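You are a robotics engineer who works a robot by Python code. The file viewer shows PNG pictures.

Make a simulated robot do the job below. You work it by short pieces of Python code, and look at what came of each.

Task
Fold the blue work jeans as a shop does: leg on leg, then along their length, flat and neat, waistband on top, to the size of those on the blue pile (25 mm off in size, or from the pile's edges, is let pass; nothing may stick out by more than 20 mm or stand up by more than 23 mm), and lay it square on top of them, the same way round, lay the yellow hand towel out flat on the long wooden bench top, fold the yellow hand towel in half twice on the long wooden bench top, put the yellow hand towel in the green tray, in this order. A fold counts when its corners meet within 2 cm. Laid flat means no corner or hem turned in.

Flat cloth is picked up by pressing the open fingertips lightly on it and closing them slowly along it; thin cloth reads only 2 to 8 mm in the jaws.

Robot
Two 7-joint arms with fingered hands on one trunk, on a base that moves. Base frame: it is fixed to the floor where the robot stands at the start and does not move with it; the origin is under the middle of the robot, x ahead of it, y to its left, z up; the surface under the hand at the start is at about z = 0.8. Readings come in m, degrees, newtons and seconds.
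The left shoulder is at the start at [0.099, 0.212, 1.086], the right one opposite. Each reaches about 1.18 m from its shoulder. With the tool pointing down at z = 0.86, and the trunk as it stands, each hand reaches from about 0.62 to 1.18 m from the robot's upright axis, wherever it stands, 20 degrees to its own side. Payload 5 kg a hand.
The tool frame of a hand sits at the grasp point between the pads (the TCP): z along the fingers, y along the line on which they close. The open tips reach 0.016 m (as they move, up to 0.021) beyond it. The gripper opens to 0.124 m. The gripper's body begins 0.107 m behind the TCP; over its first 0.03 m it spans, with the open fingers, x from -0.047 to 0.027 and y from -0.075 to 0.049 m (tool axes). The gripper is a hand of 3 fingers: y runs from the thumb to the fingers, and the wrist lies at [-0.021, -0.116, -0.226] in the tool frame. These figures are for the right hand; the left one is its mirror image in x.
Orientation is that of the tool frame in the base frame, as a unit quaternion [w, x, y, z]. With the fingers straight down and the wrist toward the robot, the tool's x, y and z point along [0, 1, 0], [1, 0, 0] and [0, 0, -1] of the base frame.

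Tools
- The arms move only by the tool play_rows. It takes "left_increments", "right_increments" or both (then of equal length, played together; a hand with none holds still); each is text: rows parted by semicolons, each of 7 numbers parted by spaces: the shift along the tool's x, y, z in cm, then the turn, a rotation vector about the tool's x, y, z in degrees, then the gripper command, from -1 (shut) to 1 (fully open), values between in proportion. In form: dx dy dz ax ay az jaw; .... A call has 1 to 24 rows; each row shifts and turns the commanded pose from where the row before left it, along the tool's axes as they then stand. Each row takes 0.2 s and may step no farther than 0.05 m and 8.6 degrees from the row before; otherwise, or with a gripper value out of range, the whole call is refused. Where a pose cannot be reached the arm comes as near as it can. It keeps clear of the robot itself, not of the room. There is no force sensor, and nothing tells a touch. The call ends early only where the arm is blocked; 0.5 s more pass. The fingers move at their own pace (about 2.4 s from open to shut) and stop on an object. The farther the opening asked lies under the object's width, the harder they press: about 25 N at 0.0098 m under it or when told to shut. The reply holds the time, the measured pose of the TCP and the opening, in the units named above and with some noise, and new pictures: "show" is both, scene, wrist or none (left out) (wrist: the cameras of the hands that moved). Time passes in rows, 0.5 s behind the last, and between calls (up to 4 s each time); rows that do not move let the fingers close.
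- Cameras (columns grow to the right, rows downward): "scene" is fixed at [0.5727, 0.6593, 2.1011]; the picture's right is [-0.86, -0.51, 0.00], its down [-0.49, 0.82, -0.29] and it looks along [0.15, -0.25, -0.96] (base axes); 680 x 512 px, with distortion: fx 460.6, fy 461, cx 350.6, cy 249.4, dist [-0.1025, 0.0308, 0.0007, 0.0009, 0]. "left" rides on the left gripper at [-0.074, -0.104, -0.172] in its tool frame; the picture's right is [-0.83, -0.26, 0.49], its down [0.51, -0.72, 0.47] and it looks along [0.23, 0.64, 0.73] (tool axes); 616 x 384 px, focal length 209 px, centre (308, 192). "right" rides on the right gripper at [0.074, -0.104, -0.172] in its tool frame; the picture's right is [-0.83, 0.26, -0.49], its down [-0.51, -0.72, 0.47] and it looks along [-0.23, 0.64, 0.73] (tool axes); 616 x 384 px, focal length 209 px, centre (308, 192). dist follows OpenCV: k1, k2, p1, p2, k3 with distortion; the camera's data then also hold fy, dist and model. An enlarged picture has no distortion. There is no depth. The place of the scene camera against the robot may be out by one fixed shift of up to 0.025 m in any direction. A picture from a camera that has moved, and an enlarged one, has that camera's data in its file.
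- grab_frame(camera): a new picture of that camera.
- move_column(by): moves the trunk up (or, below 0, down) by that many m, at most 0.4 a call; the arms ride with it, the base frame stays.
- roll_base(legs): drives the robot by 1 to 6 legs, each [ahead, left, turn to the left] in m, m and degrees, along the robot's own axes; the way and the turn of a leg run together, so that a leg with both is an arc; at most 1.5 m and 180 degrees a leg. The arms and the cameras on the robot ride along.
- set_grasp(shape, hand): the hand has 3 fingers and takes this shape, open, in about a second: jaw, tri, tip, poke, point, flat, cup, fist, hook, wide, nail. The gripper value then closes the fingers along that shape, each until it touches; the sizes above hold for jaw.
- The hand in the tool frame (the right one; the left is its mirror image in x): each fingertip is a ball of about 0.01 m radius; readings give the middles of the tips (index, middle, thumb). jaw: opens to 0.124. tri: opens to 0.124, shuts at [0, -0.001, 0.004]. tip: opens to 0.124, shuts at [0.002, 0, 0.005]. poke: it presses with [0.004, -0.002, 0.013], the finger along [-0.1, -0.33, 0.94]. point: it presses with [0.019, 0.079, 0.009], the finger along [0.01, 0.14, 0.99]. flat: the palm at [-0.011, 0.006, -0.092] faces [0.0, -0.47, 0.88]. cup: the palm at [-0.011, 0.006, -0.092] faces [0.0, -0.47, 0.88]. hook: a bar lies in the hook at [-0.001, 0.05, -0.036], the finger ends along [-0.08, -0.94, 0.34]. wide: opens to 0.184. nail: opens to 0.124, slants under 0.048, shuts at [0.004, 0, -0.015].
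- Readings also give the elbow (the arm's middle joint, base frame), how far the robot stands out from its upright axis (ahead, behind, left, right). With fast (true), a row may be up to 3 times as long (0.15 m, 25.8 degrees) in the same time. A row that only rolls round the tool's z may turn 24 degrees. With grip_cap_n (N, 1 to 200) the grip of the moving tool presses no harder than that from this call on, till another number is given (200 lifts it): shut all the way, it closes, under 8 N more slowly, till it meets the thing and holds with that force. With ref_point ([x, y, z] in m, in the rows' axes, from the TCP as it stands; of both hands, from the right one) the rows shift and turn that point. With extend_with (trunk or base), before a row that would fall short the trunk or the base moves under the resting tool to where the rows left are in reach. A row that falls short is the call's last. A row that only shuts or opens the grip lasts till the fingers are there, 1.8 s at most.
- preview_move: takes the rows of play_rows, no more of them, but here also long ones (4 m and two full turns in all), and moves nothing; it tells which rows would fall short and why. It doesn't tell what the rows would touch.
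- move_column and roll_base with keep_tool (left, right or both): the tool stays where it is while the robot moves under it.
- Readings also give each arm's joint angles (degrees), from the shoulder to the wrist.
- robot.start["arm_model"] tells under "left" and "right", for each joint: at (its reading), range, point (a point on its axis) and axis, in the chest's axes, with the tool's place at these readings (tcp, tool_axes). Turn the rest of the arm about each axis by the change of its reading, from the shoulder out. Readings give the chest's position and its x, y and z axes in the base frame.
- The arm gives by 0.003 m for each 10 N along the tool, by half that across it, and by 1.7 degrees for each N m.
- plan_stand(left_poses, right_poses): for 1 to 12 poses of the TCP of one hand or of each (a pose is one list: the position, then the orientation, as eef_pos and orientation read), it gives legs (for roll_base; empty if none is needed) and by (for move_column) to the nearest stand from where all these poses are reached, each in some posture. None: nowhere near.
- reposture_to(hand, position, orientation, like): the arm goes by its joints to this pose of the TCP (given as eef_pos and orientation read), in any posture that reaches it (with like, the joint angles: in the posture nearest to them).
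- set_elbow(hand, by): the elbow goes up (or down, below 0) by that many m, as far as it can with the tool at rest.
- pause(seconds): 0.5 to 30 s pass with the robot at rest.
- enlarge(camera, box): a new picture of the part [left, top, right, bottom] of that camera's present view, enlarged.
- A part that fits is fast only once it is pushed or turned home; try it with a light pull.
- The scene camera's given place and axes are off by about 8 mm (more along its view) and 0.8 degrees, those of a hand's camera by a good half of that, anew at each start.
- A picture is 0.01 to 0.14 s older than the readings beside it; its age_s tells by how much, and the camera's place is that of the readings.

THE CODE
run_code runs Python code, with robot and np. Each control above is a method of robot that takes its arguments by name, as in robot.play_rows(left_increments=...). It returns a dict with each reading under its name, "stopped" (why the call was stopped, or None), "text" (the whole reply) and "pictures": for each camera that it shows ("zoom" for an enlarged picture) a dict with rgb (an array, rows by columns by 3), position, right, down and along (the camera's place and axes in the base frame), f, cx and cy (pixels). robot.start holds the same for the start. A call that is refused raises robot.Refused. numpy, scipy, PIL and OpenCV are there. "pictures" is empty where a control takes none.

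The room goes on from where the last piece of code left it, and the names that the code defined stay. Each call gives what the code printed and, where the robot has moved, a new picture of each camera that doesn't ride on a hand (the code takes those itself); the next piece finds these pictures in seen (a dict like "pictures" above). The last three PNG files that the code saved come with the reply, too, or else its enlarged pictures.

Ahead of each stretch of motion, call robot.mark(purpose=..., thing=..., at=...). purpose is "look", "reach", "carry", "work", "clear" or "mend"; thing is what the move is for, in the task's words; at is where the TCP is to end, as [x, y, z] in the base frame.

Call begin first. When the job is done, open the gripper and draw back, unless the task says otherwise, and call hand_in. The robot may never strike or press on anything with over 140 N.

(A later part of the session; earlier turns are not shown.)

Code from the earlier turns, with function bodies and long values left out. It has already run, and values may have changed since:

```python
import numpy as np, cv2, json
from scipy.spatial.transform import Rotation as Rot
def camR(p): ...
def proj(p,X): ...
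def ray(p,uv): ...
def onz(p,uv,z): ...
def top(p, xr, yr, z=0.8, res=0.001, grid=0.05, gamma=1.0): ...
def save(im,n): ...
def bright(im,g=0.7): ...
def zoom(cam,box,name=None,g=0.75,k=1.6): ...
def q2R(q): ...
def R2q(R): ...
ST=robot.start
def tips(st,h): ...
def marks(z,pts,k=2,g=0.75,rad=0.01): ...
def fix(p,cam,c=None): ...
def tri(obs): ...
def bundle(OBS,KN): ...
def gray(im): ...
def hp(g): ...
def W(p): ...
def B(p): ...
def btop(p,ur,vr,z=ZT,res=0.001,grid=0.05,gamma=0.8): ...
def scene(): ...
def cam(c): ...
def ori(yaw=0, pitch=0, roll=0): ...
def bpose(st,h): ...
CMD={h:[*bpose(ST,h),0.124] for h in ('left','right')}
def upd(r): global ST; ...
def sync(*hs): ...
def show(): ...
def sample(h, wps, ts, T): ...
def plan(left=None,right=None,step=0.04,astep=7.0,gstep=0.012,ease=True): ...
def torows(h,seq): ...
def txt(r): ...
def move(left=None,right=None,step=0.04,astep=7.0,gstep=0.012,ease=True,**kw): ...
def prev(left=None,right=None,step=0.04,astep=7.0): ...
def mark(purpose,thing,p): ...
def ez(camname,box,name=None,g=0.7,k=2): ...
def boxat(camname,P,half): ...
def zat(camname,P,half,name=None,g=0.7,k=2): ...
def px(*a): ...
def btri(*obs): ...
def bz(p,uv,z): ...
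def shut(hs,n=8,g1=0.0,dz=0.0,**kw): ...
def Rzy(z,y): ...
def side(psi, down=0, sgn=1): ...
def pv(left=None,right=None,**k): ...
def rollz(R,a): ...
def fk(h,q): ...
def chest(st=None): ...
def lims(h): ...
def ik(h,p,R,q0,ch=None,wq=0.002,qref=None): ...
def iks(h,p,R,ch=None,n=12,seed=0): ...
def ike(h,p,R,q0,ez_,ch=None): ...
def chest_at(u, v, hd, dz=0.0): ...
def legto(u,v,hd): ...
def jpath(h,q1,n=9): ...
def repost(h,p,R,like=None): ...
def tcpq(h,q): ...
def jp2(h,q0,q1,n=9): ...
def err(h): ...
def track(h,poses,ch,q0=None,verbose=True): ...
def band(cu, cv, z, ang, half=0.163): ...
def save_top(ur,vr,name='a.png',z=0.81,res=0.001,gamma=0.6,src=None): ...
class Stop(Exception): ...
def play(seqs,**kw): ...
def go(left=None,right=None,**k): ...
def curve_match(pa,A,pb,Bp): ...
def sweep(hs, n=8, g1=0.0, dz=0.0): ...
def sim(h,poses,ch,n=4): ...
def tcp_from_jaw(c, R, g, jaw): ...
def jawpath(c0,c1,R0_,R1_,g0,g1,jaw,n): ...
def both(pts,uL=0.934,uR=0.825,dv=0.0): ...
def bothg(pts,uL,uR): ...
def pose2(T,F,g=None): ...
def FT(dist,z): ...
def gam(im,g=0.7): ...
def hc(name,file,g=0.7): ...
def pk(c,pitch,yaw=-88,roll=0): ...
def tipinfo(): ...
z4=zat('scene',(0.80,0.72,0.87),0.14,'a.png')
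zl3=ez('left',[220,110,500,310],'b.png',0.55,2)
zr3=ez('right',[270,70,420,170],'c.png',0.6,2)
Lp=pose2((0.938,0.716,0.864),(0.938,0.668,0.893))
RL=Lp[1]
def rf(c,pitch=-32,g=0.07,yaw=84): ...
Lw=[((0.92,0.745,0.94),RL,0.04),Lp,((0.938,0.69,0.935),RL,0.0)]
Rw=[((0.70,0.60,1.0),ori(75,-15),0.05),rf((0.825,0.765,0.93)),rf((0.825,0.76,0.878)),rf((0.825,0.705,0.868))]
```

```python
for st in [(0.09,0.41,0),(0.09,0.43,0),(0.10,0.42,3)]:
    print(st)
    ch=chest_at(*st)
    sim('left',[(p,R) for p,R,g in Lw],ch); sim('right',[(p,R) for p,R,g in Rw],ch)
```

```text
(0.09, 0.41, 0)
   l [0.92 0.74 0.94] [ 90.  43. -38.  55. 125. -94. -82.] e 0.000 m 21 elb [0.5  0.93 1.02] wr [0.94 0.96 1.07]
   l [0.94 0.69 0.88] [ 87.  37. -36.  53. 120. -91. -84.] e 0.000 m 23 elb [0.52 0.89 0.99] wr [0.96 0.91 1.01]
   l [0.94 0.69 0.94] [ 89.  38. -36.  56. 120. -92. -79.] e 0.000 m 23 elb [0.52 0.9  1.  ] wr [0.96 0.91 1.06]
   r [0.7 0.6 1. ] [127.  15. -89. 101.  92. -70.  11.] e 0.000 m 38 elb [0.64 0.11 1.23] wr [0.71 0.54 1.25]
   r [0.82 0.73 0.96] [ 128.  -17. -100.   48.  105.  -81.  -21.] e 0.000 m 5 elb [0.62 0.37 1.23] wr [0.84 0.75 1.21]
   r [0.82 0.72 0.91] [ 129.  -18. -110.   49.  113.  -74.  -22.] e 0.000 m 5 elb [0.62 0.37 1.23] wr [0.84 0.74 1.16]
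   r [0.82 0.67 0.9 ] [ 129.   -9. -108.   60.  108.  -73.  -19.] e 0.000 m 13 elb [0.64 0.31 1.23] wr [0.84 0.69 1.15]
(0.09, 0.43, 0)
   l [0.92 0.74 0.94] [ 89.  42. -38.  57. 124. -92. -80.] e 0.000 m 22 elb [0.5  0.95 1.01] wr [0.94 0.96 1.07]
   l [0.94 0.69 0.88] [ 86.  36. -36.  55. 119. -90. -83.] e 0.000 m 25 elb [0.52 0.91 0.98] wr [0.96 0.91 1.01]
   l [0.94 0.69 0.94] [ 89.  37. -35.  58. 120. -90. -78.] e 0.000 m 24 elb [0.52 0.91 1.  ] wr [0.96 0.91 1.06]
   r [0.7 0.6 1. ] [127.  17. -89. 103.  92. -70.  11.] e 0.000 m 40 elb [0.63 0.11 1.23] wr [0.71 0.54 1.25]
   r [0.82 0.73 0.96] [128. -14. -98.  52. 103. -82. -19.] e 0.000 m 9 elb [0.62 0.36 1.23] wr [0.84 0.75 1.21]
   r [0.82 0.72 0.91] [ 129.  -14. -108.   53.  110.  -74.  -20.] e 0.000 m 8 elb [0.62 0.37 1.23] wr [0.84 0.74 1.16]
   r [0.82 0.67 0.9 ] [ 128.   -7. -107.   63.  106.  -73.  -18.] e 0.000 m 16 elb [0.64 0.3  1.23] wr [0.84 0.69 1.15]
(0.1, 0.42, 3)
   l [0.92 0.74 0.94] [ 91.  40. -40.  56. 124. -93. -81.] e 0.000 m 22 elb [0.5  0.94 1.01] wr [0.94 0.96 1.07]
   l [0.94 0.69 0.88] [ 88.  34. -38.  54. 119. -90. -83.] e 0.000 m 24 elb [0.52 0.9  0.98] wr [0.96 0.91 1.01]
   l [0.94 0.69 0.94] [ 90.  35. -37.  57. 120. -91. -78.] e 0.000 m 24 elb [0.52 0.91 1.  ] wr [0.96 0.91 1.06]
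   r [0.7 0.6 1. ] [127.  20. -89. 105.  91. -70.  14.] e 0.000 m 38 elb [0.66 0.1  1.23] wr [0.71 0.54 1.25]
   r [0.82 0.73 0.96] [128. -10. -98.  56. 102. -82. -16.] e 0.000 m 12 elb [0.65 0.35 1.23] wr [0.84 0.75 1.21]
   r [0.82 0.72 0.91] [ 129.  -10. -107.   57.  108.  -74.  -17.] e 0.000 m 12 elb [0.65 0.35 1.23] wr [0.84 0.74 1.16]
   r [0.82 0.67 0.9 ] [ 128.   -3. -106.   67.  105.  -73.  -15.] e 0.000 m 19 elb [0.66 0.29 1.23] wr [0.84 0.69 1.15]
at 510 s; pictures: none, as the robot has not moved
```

```python
mark('mend','blue work jeans',(0.938,0.694,0.882))
go(left=[((0.89,0.76,0.965),ori(-89,32),0.02)],step=0.03)
upd(robot.set_grasp(shape='jaw',hand='left')); sync()
rr=robot.roll_base(legs=[legto(0.09,0.43,2)],keep_tool='left'); upd(rr); sync(); show()
print(CMD['left'][2],CMD['right'][2])
zl5=ez('left',[200,100,560,384],'b.png',0.55,2)
z5=zat('scene',(0.86,0.68,0.87),0.14,'a.png')
```

```text
left p [0.8902 0.7546 0.9665] err [0. 0. 0.] ang 0.0 open 0.1178 q [94.2, 49.0, -51.8, 65.0, 134.7, -85.1, -79.9] elb [0.47 0.99 1.05]
right p [0.6287 0.5046 0.9831] err [0. 0. 0.] ang 0.0 open 0.0207 q [120.1, 40.0, -85.6, 131.1, 71.1, -62.2, 36.1] elb [ 0.57 -0.05  1.18]
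base [0.0917 0.4302] 1.4000000000000004 trunk [-0.378, 0.185] t 515.9 stopped None
0.02 0.02
at 518 s; pictures: scene, b.png, a.png
```

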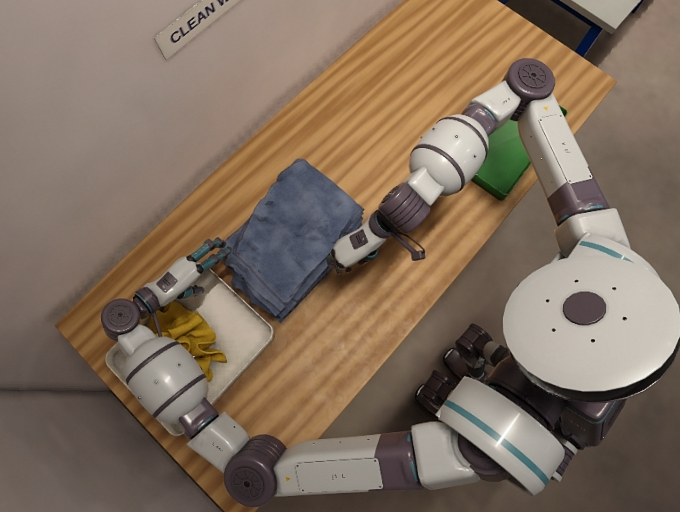

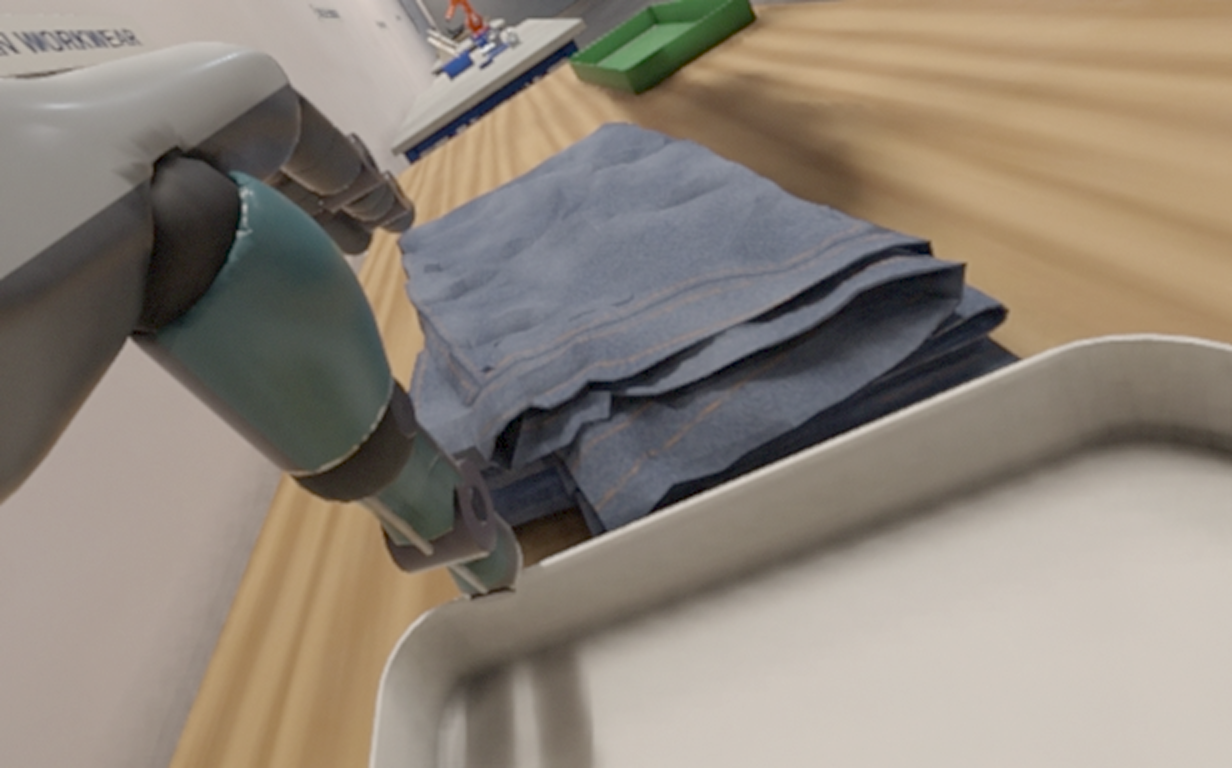

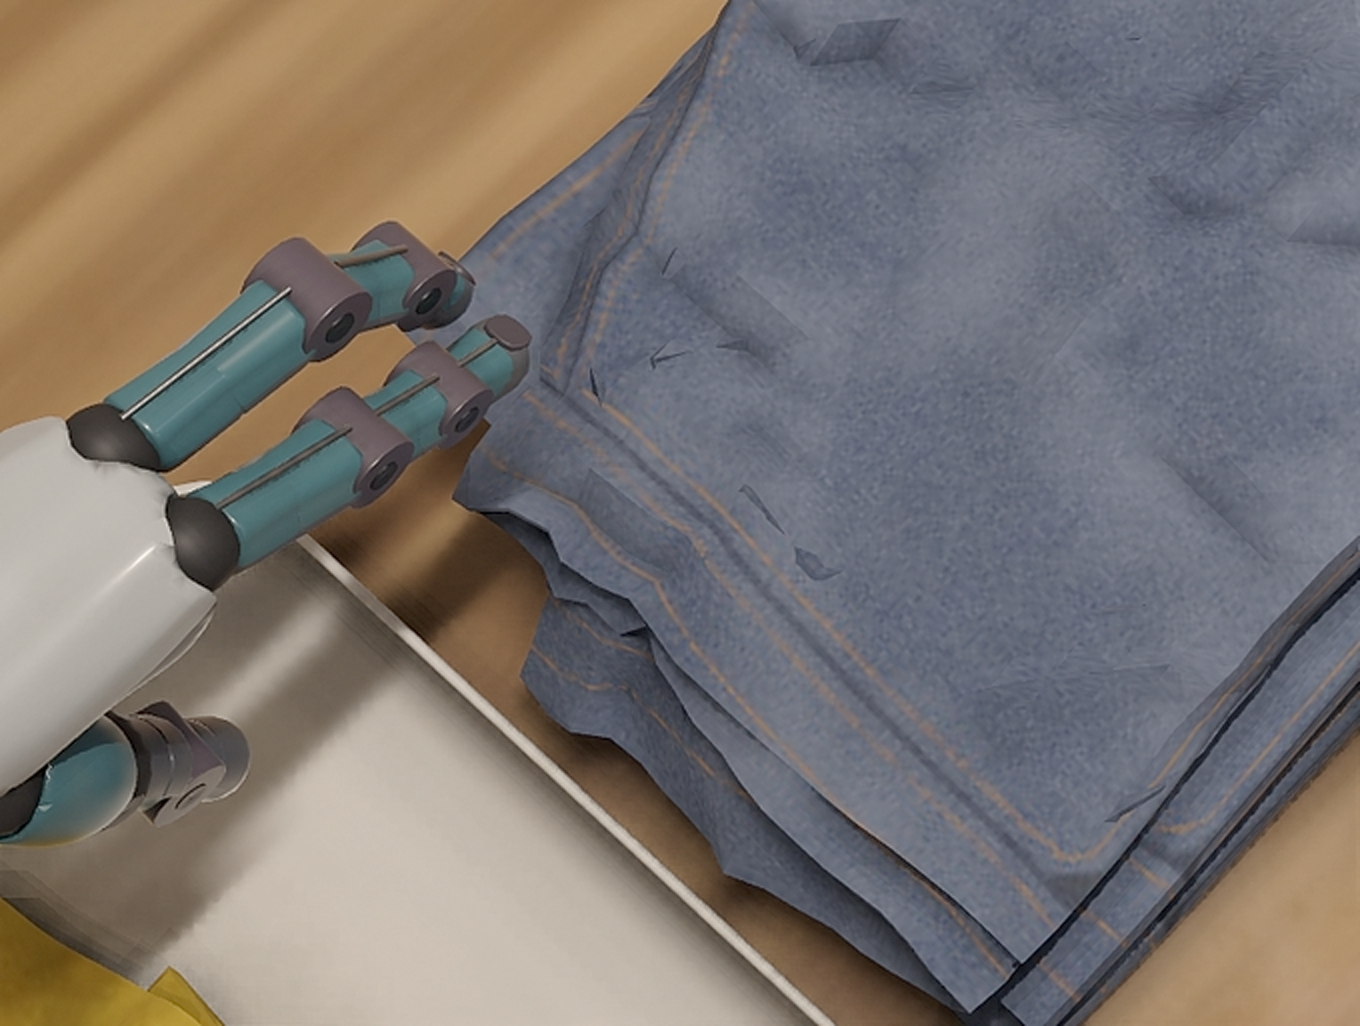

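```python
CMD['left']=(CMD['left'][0],CMD['left'][1],0.118) if isinstance(CMD['left'],tuple) else [CMD['left'][0],CMD['left'][1],0.118]
Lp=pose2((0.938,0.717,0.863),(0.938,0.667,0.892)); RL=Lp[1]
Lw=[(Lp[0]+np.array([-0.01,0.025,0.05]),RL,0.06),(Lp[0]+np.array([0,0.004,0.014]),RL,Lp[2]),]
Rw=[((0.70,0.62,1.0),ori(74,-15),0.05),rf((0.79,0.75,0.965))]
go(left=Lw,right=Rw,step=0.03)
go(left=[Lp],step=0.006)
show(); print([B(t).round(4) for t in tips(ST,'left')])
zl5=ez('left',[200,100,560,384],'b.png',0.55,2)
z5=zat('scene',(0.86,0.68,0.87),0.14,'a.png')
```

```text
left p [0.9372 0.6947 0.8813] err [-0.8  0.6  0.4] ang 0.3 open 0.0376 q [93.4, 38.7, -54.1, 53.5, 131.3, -84.3, -86.9] elb [0.51 0.93 1.02]
right p [0.787  0.7147 0.9921] err [ 0.7  0.  -1. ] ang 0.2 open 0.0659 q [126.5, -6.8, -90.5, 64.2, 96.6, -86.7, -11.4] elb [0.64 0.32 1.23]
base [0.0917 0.4302] 1.4000000000000004 trunk [-0.378, 0.185] t 525.3 stopped None
[array([0.9288, 0.6688, 0.8915]), array([0.9525, 0.6677, 0.893 ]), array([0.9369, 0.7182, 0.8616])]
at 525 s; pictures: scene, b.png, a.png
```

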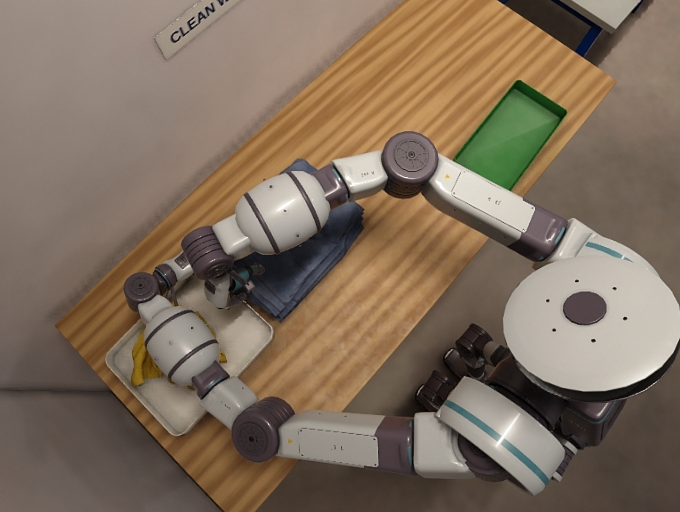

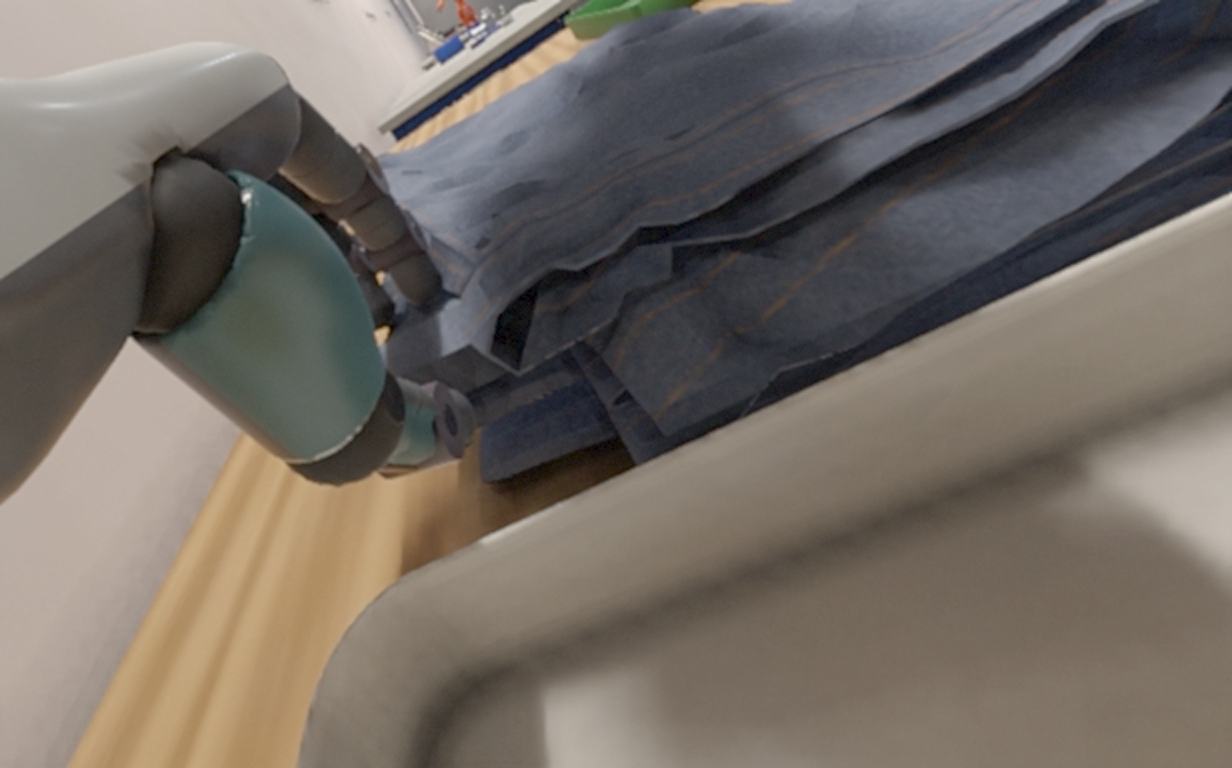

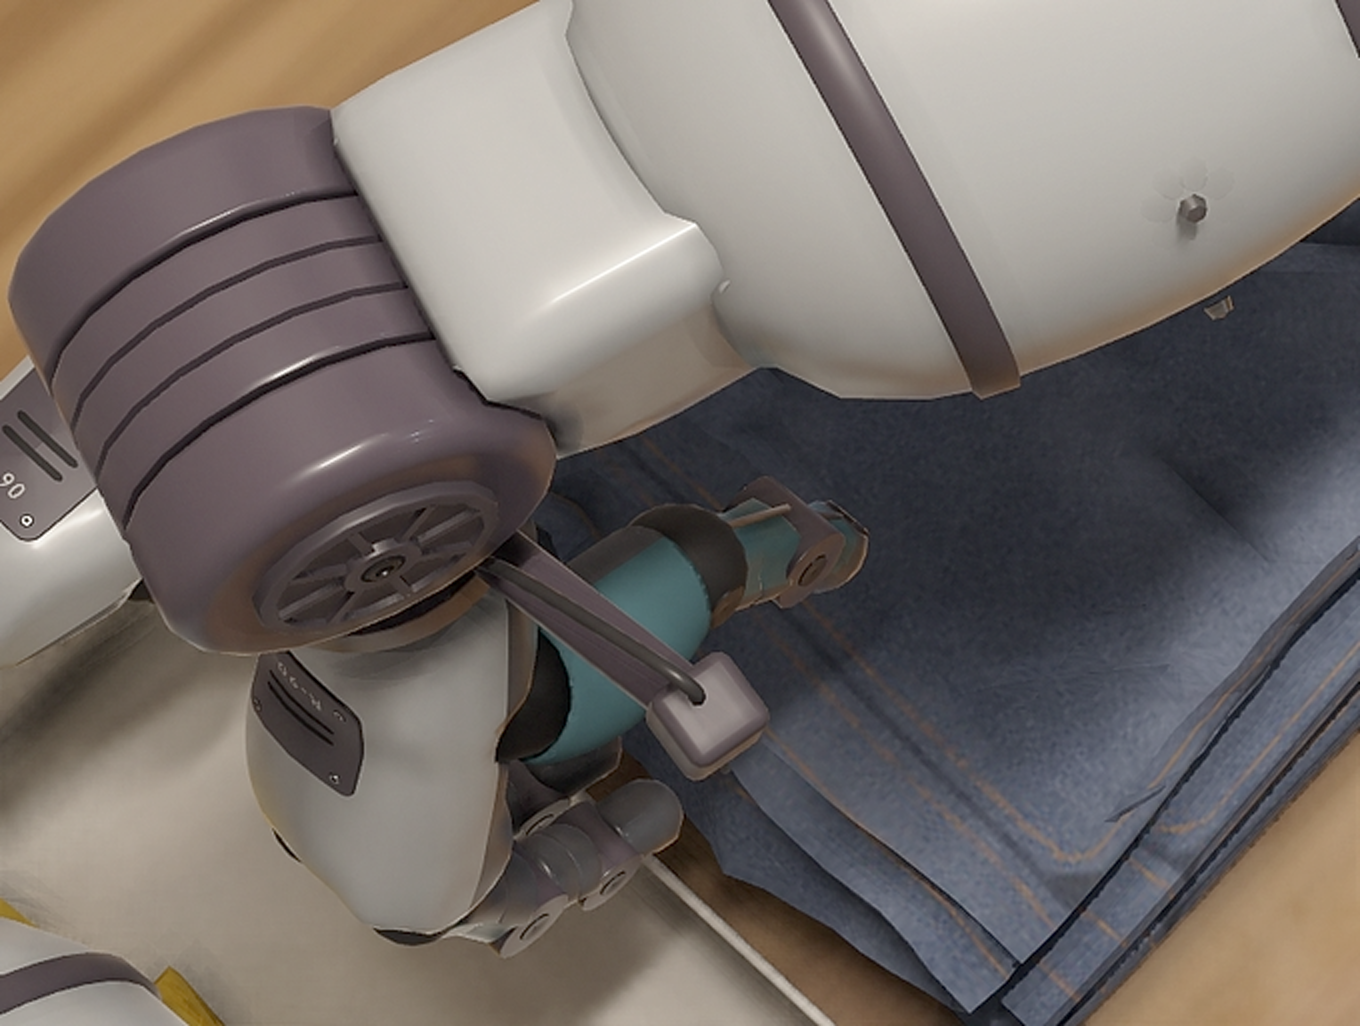

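```python
p,R,g=CMD['left']
go(left=[(p+np.array([0,-0.012,0.0005]),R,g)],step=0.005); print(err('left').round(4),[B(t).round(4) for t in tips(ST,'left')])
sweep({'left':+1},n=6,g1=0.0,dz=0.0); show()
zl5=ez('left',[200,100,560,384],'a.png',0.55,2)
p,R,g=CMD['left']
go(left=[(p+np.array([0,0.016,0.04]),R,0.0)],step=0.01); show()
zl6=ez('left',[200,60,560,344],'b.png',0.55,2)
zr6=hc('right','c.png',0.55)
```

```text
[-0.0004  0.0013  0.0002] [array([0.9291, 0.6574, 0.8918]), array([0.9528, 0.6563, 0.8933]), array([0.9373, 0.7068, 0.8619])]
left p [0.9365 0.6662 0.8917] err [-1.5  0.1  0.3] ang 0.3 open 0.0127 q [93.1, 38.2, -53.7, 56.9, 130.4, -81.8, -84.1] elb [0.52 0.93 1.02]
right p [0.7871 0.7148 0.9921] err [ 0.8  0.2 -1. ] ang 0.2 open 0.0659 q [126.6, -6.8, -90.5, 64.2, 96.6, -86.7, -11.4] elb [0.64 0.32 1.23]
base [0.0917 0.4302] 1.4000000000000004 trunk [-0.378, 0.185] t 527.9 stopped None
left p [0.9388 0.6816 0.9317] err [ 0.8 -0.4  0.3] ang 0.3 open 0.0069 q [95.7, 39.6, -53.8, 57.4, 131.5, -83.5, -82.0] elb [0.52 0.93 1.04]
right p [0.7873 0.7144 0.9921] err [ 1.  -0.3 -1. ] ang 0.2 open 0.0659 q [126.6, -6.8, -90.5, 64.2, 96.6, -86.7, -11.4] elb [0.64 0.32 1.23]
base [0.0917 0.4302] 1.4000000000000004 trunk [-0.378, 0.185] t 529.6 stopped None
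at 530 s; pictures: scene, a.png, b.png, c.png
```

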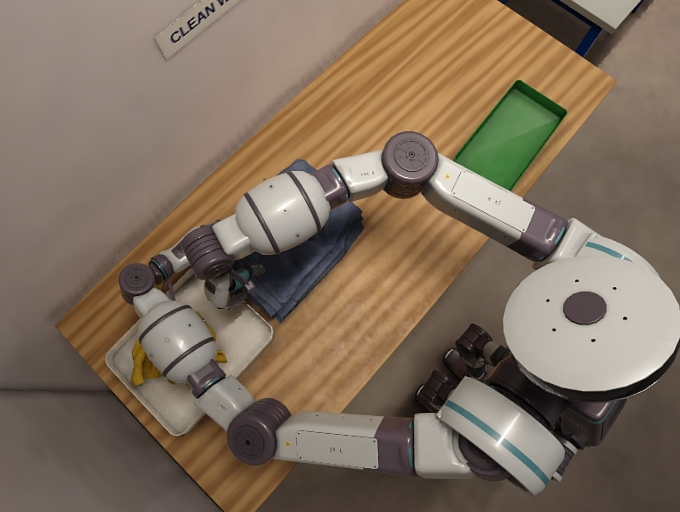

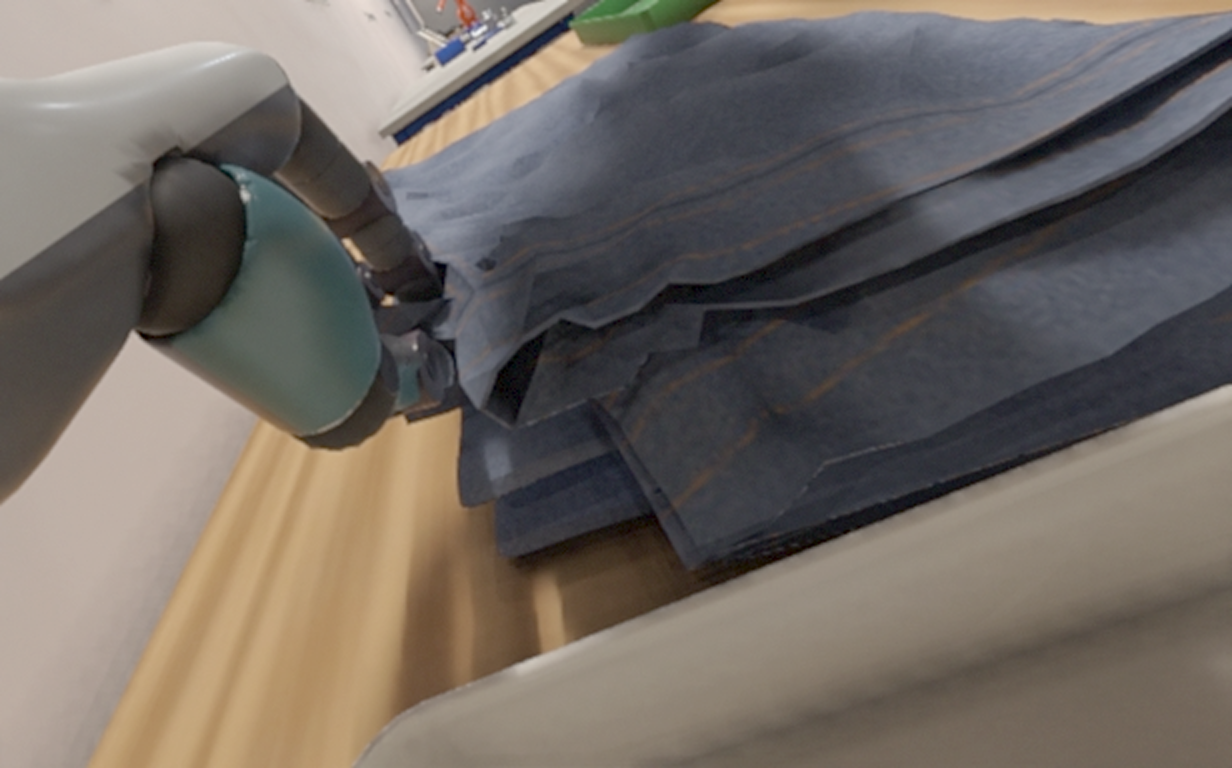

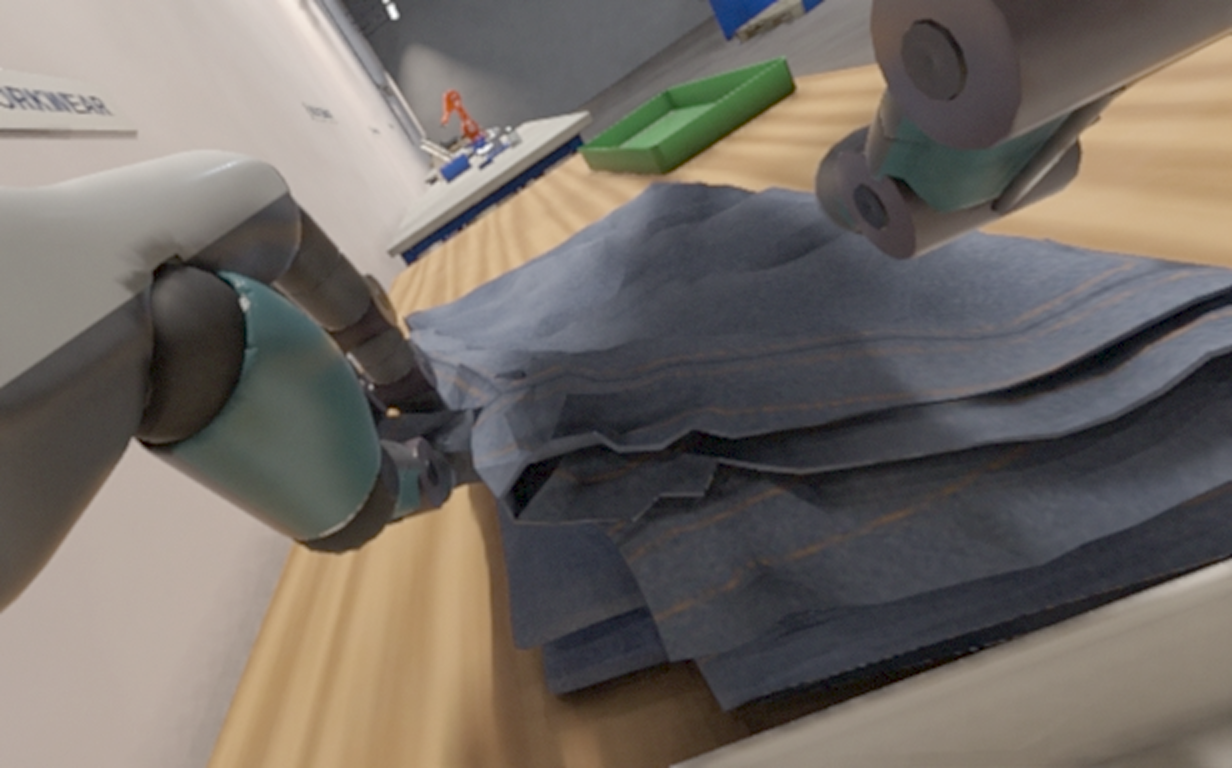

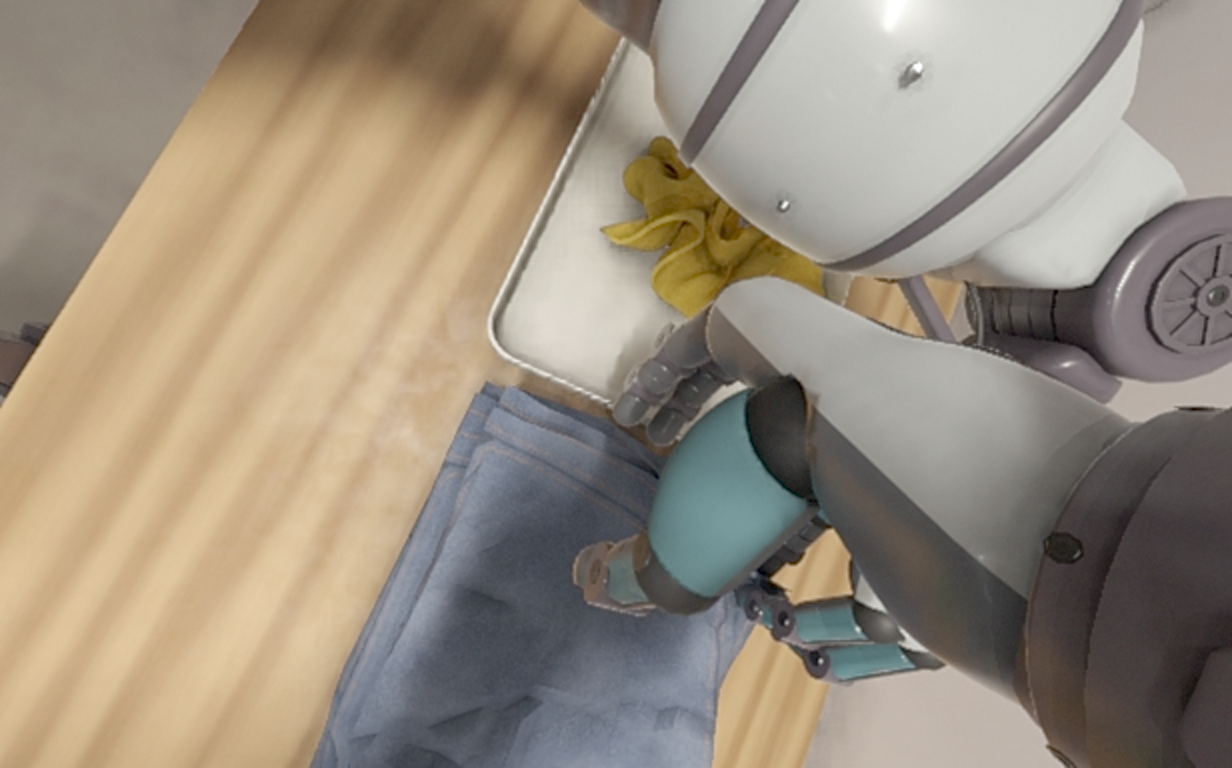

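```python
print('cam',B(zl6['position']).round(3))
for uv in [(668,660),(780,610),(960,590),(1050,555),(1230,475),(618,540),(515,520),(725,708)]:
    print(uv,[bz(zl6,uv,z).round(3).tolist() for z in (0.85,0.86,0.87,0.90)])
z5=zat('scene',(0.86,0.70,0.87),0.14,'a.png')
```

```text
cam [0.865 0.861 1.019]
(668, 660) [[0.892, 0.727, 0.85], [0.89, 0.735, 0.86], [0.889, 0.743, 0.87], [0.884, 0.767, 0.9]]
(780, 610) [[0.855, 0.726, 0.85], [0.856, 0.734, 0.86], [0.856, 0.742, 0.87], [0.858, 0.766, 0.9]]
(960, 590) [[0.815, 0.74, 0.85], [0.818, 0.748, 0.86], [0.821, 0.755, 0.87], [0.83, 0.776, 0.9]]
(1050, 555) [[0.793, 0.741, 0.85], [0.797, 0.748, 0.86], [0.802, 0.755, 0.87], [0.815, 0.776, 0.9]]
(1230, 475) [[0.752, 0.739, 0.85], [0.759, 0.746, 0.86], [0.765, 0.753, 0.87], [0.786, 0.775, 0.9]]
(618, 540) [[0.891, 0.671, 0.85], [0.89, 0.682, 0.86], [0.888, 0.693, 0.87], [0.884, 0.727, 0.9]]
(515, 520) [[0.934, 0.628, 0.85], [0.93, 0.642, 0.86], [0.926, 0.656, 0.87], [0.914, 0.697, 0.9]]
(725, 708) [[0.882, 0.747, 0.85], [0.881, 0.754, 0.86], [0.88, 0.761, 0.87], [0.877, 0.781, 0.9]]
at 530 s; pictures: a.png
```

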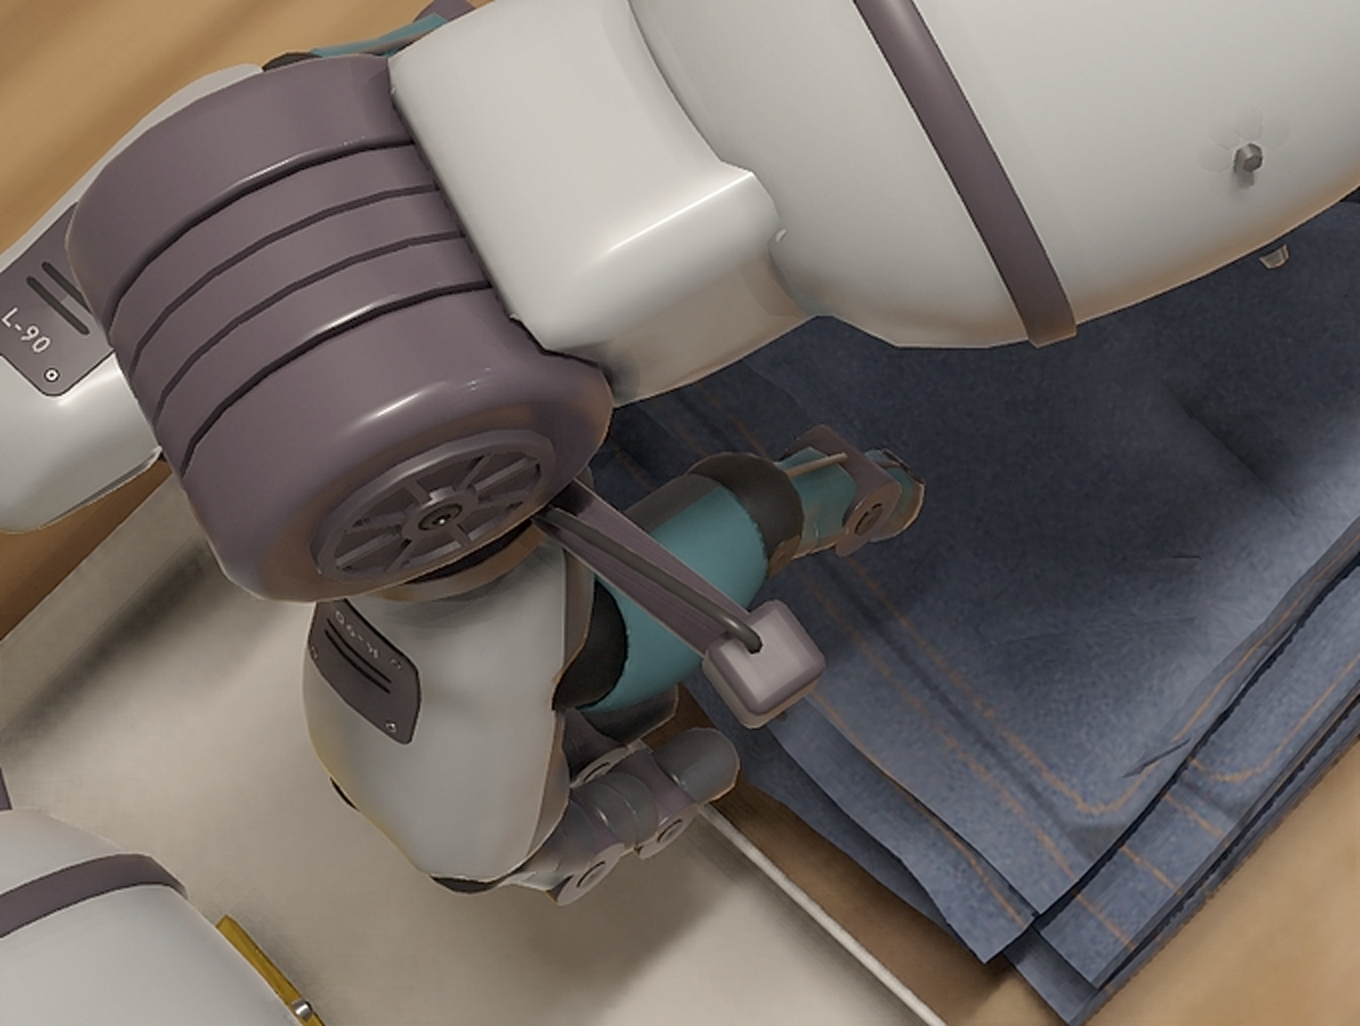

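```python
sc=scene()
print('forearm',B(onz(sc,np.array([180,347.]),1.10)[0]).round(3),'edge',B(onz(sc,np.array([203,325.]),1.09)[0]).round(3))
pL,RL_,gL=CMD['left']; Lup=(pL+np.array([0,0.002,0.025]),RL_,0.0)
def rf(c,pitch=-32,g=0.07,yaw=84,roll=0):
    R=ori(yaw,pitch,roll); return (tcp_from_jaw(c,R,g,'f'),R,g)
for pitch,g,yaw,roll in [(-32,0.09,84,0),(-28,0.11,84,0),(-25,0.12,84,0),(-28,0.11,84,15),(-28,0.11,84,-15),(-28,0.11,100,0)]:
    Rw=[rf((0.825,0.758,0.92),pitch,g,yaw,roll),rf((0.838,0.758,0.874),pitch,g,yaw,roll),rf((0.838,0.70,0.87),pitch,g,yaw,roll)]
    p,R,_=Rw[1]
    print(pitch,g,yaw,roll,'back',(p+R@np.array([-0.01,0.05,-0.15])).round(3),'thumb',(p+R@np.array([0,-g/2-0.01,0.003])).round(3),pv(left=[Lup]*3,right=Rw)[:230])
```

```text
forearm [0.762 0.915 1.1  ] edge [0.762 0.85  1.09 ]
-32 0.09 84 0 back [0.856 0.834 1.008] thumb [0.828 0.666 0.934] 6 rows: every row is in reach
-28 0.11 84 0 back [0.854 0.816 1.018] thumb [0.826 0.645 0.937] 7 rows: every row is in reach
-25 0.12 84 0 back [0.853 0.804 1.023] thumb [0.825 0.633 0.935] 8 rows: every row is in reach
-28 0.11 84 15 back [0.893 0.808 1.011] thumb [0.827 0.645 0.937] 7 rows: every row is in reach
-28 0.11 84 -15 back [0.814 0.819 1.016] thumb [0.826 0.645 0.937] 7 rows: every row is in reach
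-28 0.11 100 0 back [0.838 0.818 1.018] thumb [0.858 0.646 0.937] 7 rows: every row is in reach
at 530 s; pictures: scene
```

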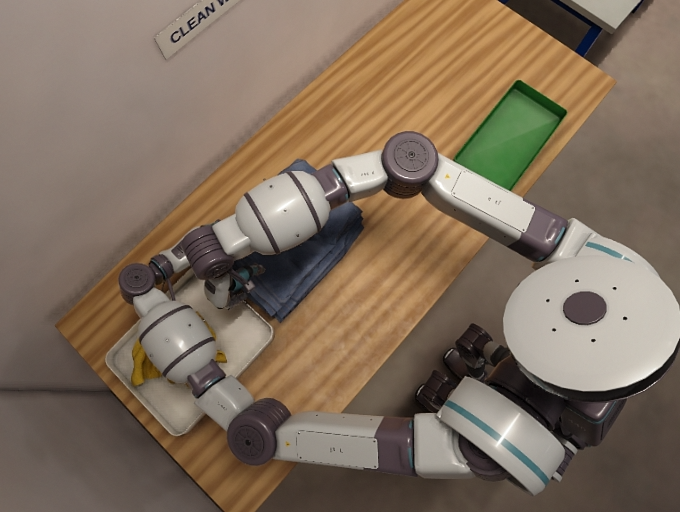

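```python
K=dict(pitch=-28,g=0.11,yaw=84,roll=-8)
go(left=[(pL+np.array([0,0.001,0.012]),RL_,0.0),Lup],right=[rf((0.82,0.76,0.925),**K),rf((0.84,0.759,0.877),**K)],step=0.015,gstep=0.02)
show(); print([B(t).round(4) for t in tips(ST,'right')])
zl6=ez('left',[200,100,560,384],'b.png',0.55,2)
zr6=ez('right',[240,130,480,330],'c.png',0.55,2)
```

```text
left p [0.9395 0.6827 0.9551] err [ 1.5 -1.3 -1.3] ang 0.3 open 0.0061 q [96.9, 39.9, -53.1, 58.1, 131.2, -84.2, -80.1] elb [0.52 0.94 1.05]
right p [0.8326 0.7043 0.9106] err [-1.  -0.  -1.3] ang 0.3 open 0.1095 q [121.7, -4.1, -93.9, 66.0, 87.9, -76.6, -15.9] elb [0.65 0.3  1.19]
base [0.0917 0.4302] 1.4000000000000004 trunk [-0.378, 0.185] t 531.9 stopped None
[array([0.8304, 0.7588, 0.8747]), array([0.8548, 0.7586, 0.8779]), array([0.8276, 0.6448, 0.9387])]
at 532 s; pictures: scene, b.png, c.png
```

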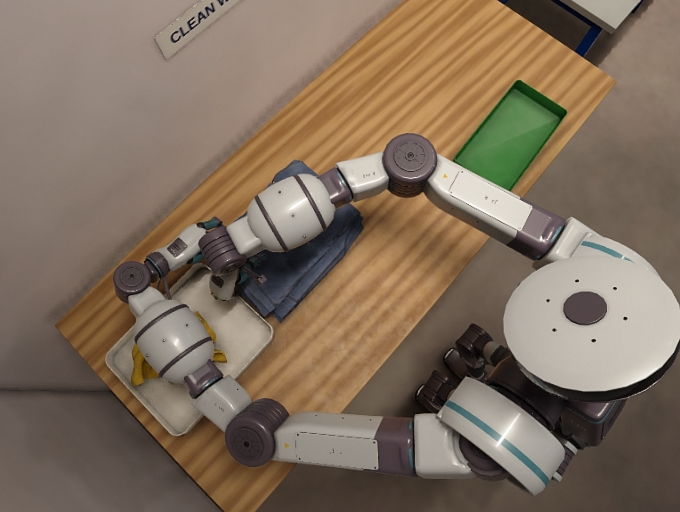

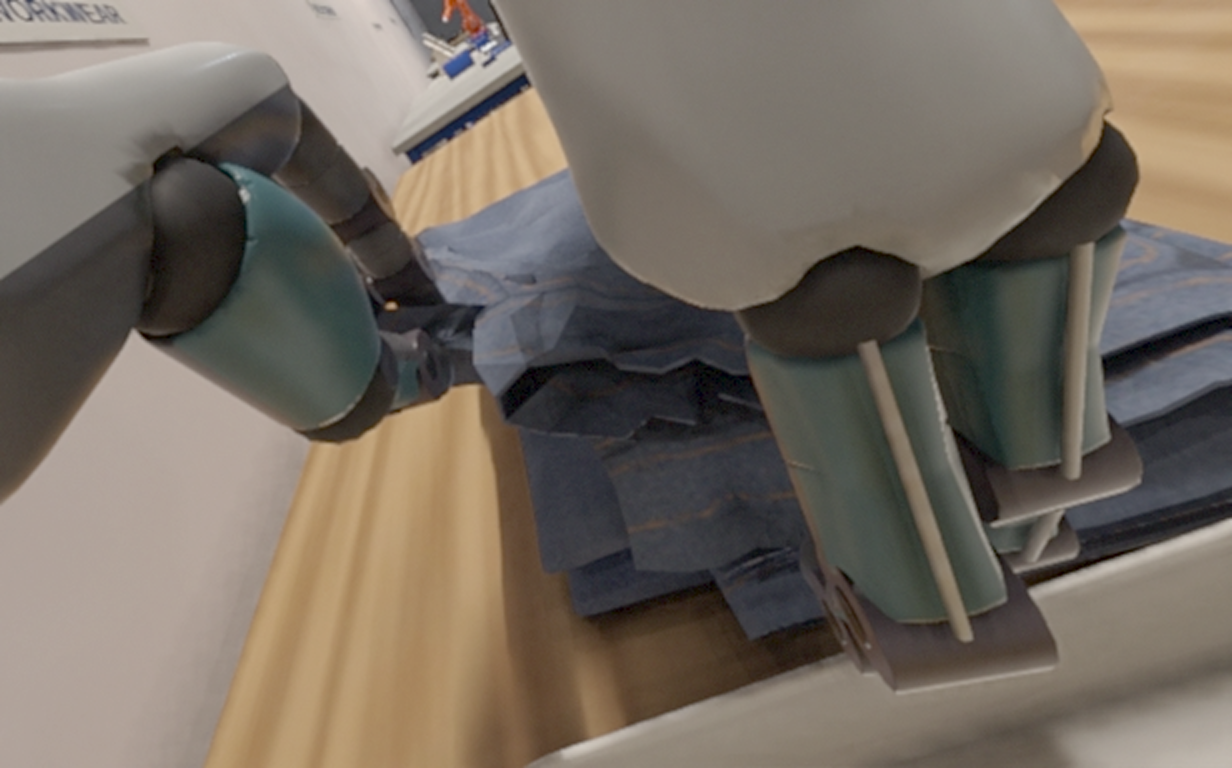

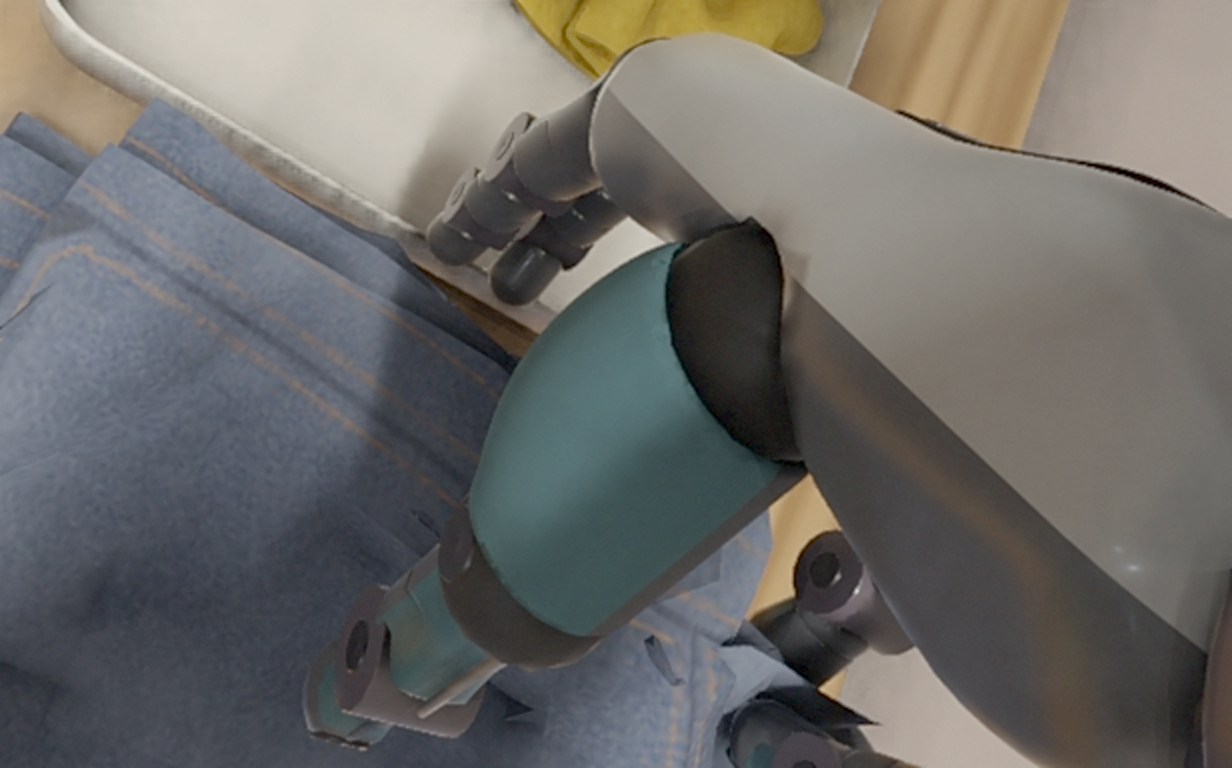

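```python
def bv(pic,uv,v):
    a=bz(pic,uv,0.8); b=bz(pic,uv,0.9); t=(v-a[1])/(b[1]-a[1]); return a+(b-a)*t
for uv in [(635,570),(718,570),(790,545),(1085,530),(1232,470),(605,445),(505,415)]:
    print(uv,[bv(zl6,uv,v).round(3).tolist() for v in (0.72,0.73,0.74)])
```

```text
(635, 570) [[0.908, 0.72, 0.857], [0.905, 0.73, 0.87], [0.902, 0.74, 0.883]]
(718, 570) [[0.884, 0.72, 0.843], [0.882, 0.73, 0.856], [0.881, 0.74, 0.87]]
(790, 545) [[0.859, 0.72, 0.841], [0.859, 0.73, 0.855], [0.86, 0.74, 0.869]]
(1085, 530) [[0.778, 0.72, 0.799], [0.784, 0.73, 0.815], [0.79, 0.74, 0.832]]
(1232, 470) [[0.737, 0.72, 0.802], [0.746, 0.73, 0.818], [0.754, 0.74, 0.835]]
(605, 445) [[0.891, 0.72, 0.911], [0.89, 0.73, 0.92], [0.888, 0.74, 0.929]]
(505, 415) [[0.912, 0.72, 0.938], [0.908, 0.73, 0.945], [0.905, 0.74, 0.952]]
at 532 s; pictures: none, as the robot has not moved
```

```python
go(right=[rf((0.848,0.745,0.876),**K),rf((0.848,0.722,0.870),**K),rf((0.848,0.706,0.867),**K)],step=0.008)
show(); print([B(t).round(4) for t in tips(ST,'right')])
zl6=ez('left',[200,100,560,384],'b.png',0.55,2)
zr6=ez('right',[240,130,480,330],'c.png',0.55,2)
```

```text
left p [0.939  0.6826 0.9553] err [ 1.  -1.4 -1.1] ang 0.3 open 0.0061 q [96.8, 39.9, -53.1, 58.0, 131.2, -84.2, -80.1] elb [0.52 0.94 1.05]
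right p [0.8388 0.653  0.9028] err [-2.8  1.7  0.9] ang 0.6 open 0.1101 q [121.6, 2.4, -94.8, 72.3, 87.9, -74.8, -15.9] elb [0.66 0.25 1.19]
base [0.0917 0.4302] 1.4000000000000004 trunk [-0.378, 0.185] t 534.3 stopped None
[array([0.8371, 0.7089, 0.867 ]), array([0.8613, 0.7077, 0.8709]), array([0.8336, 0.5932, 0.9301])]
at 535 s; pictures: scene, b.png, c.png
```

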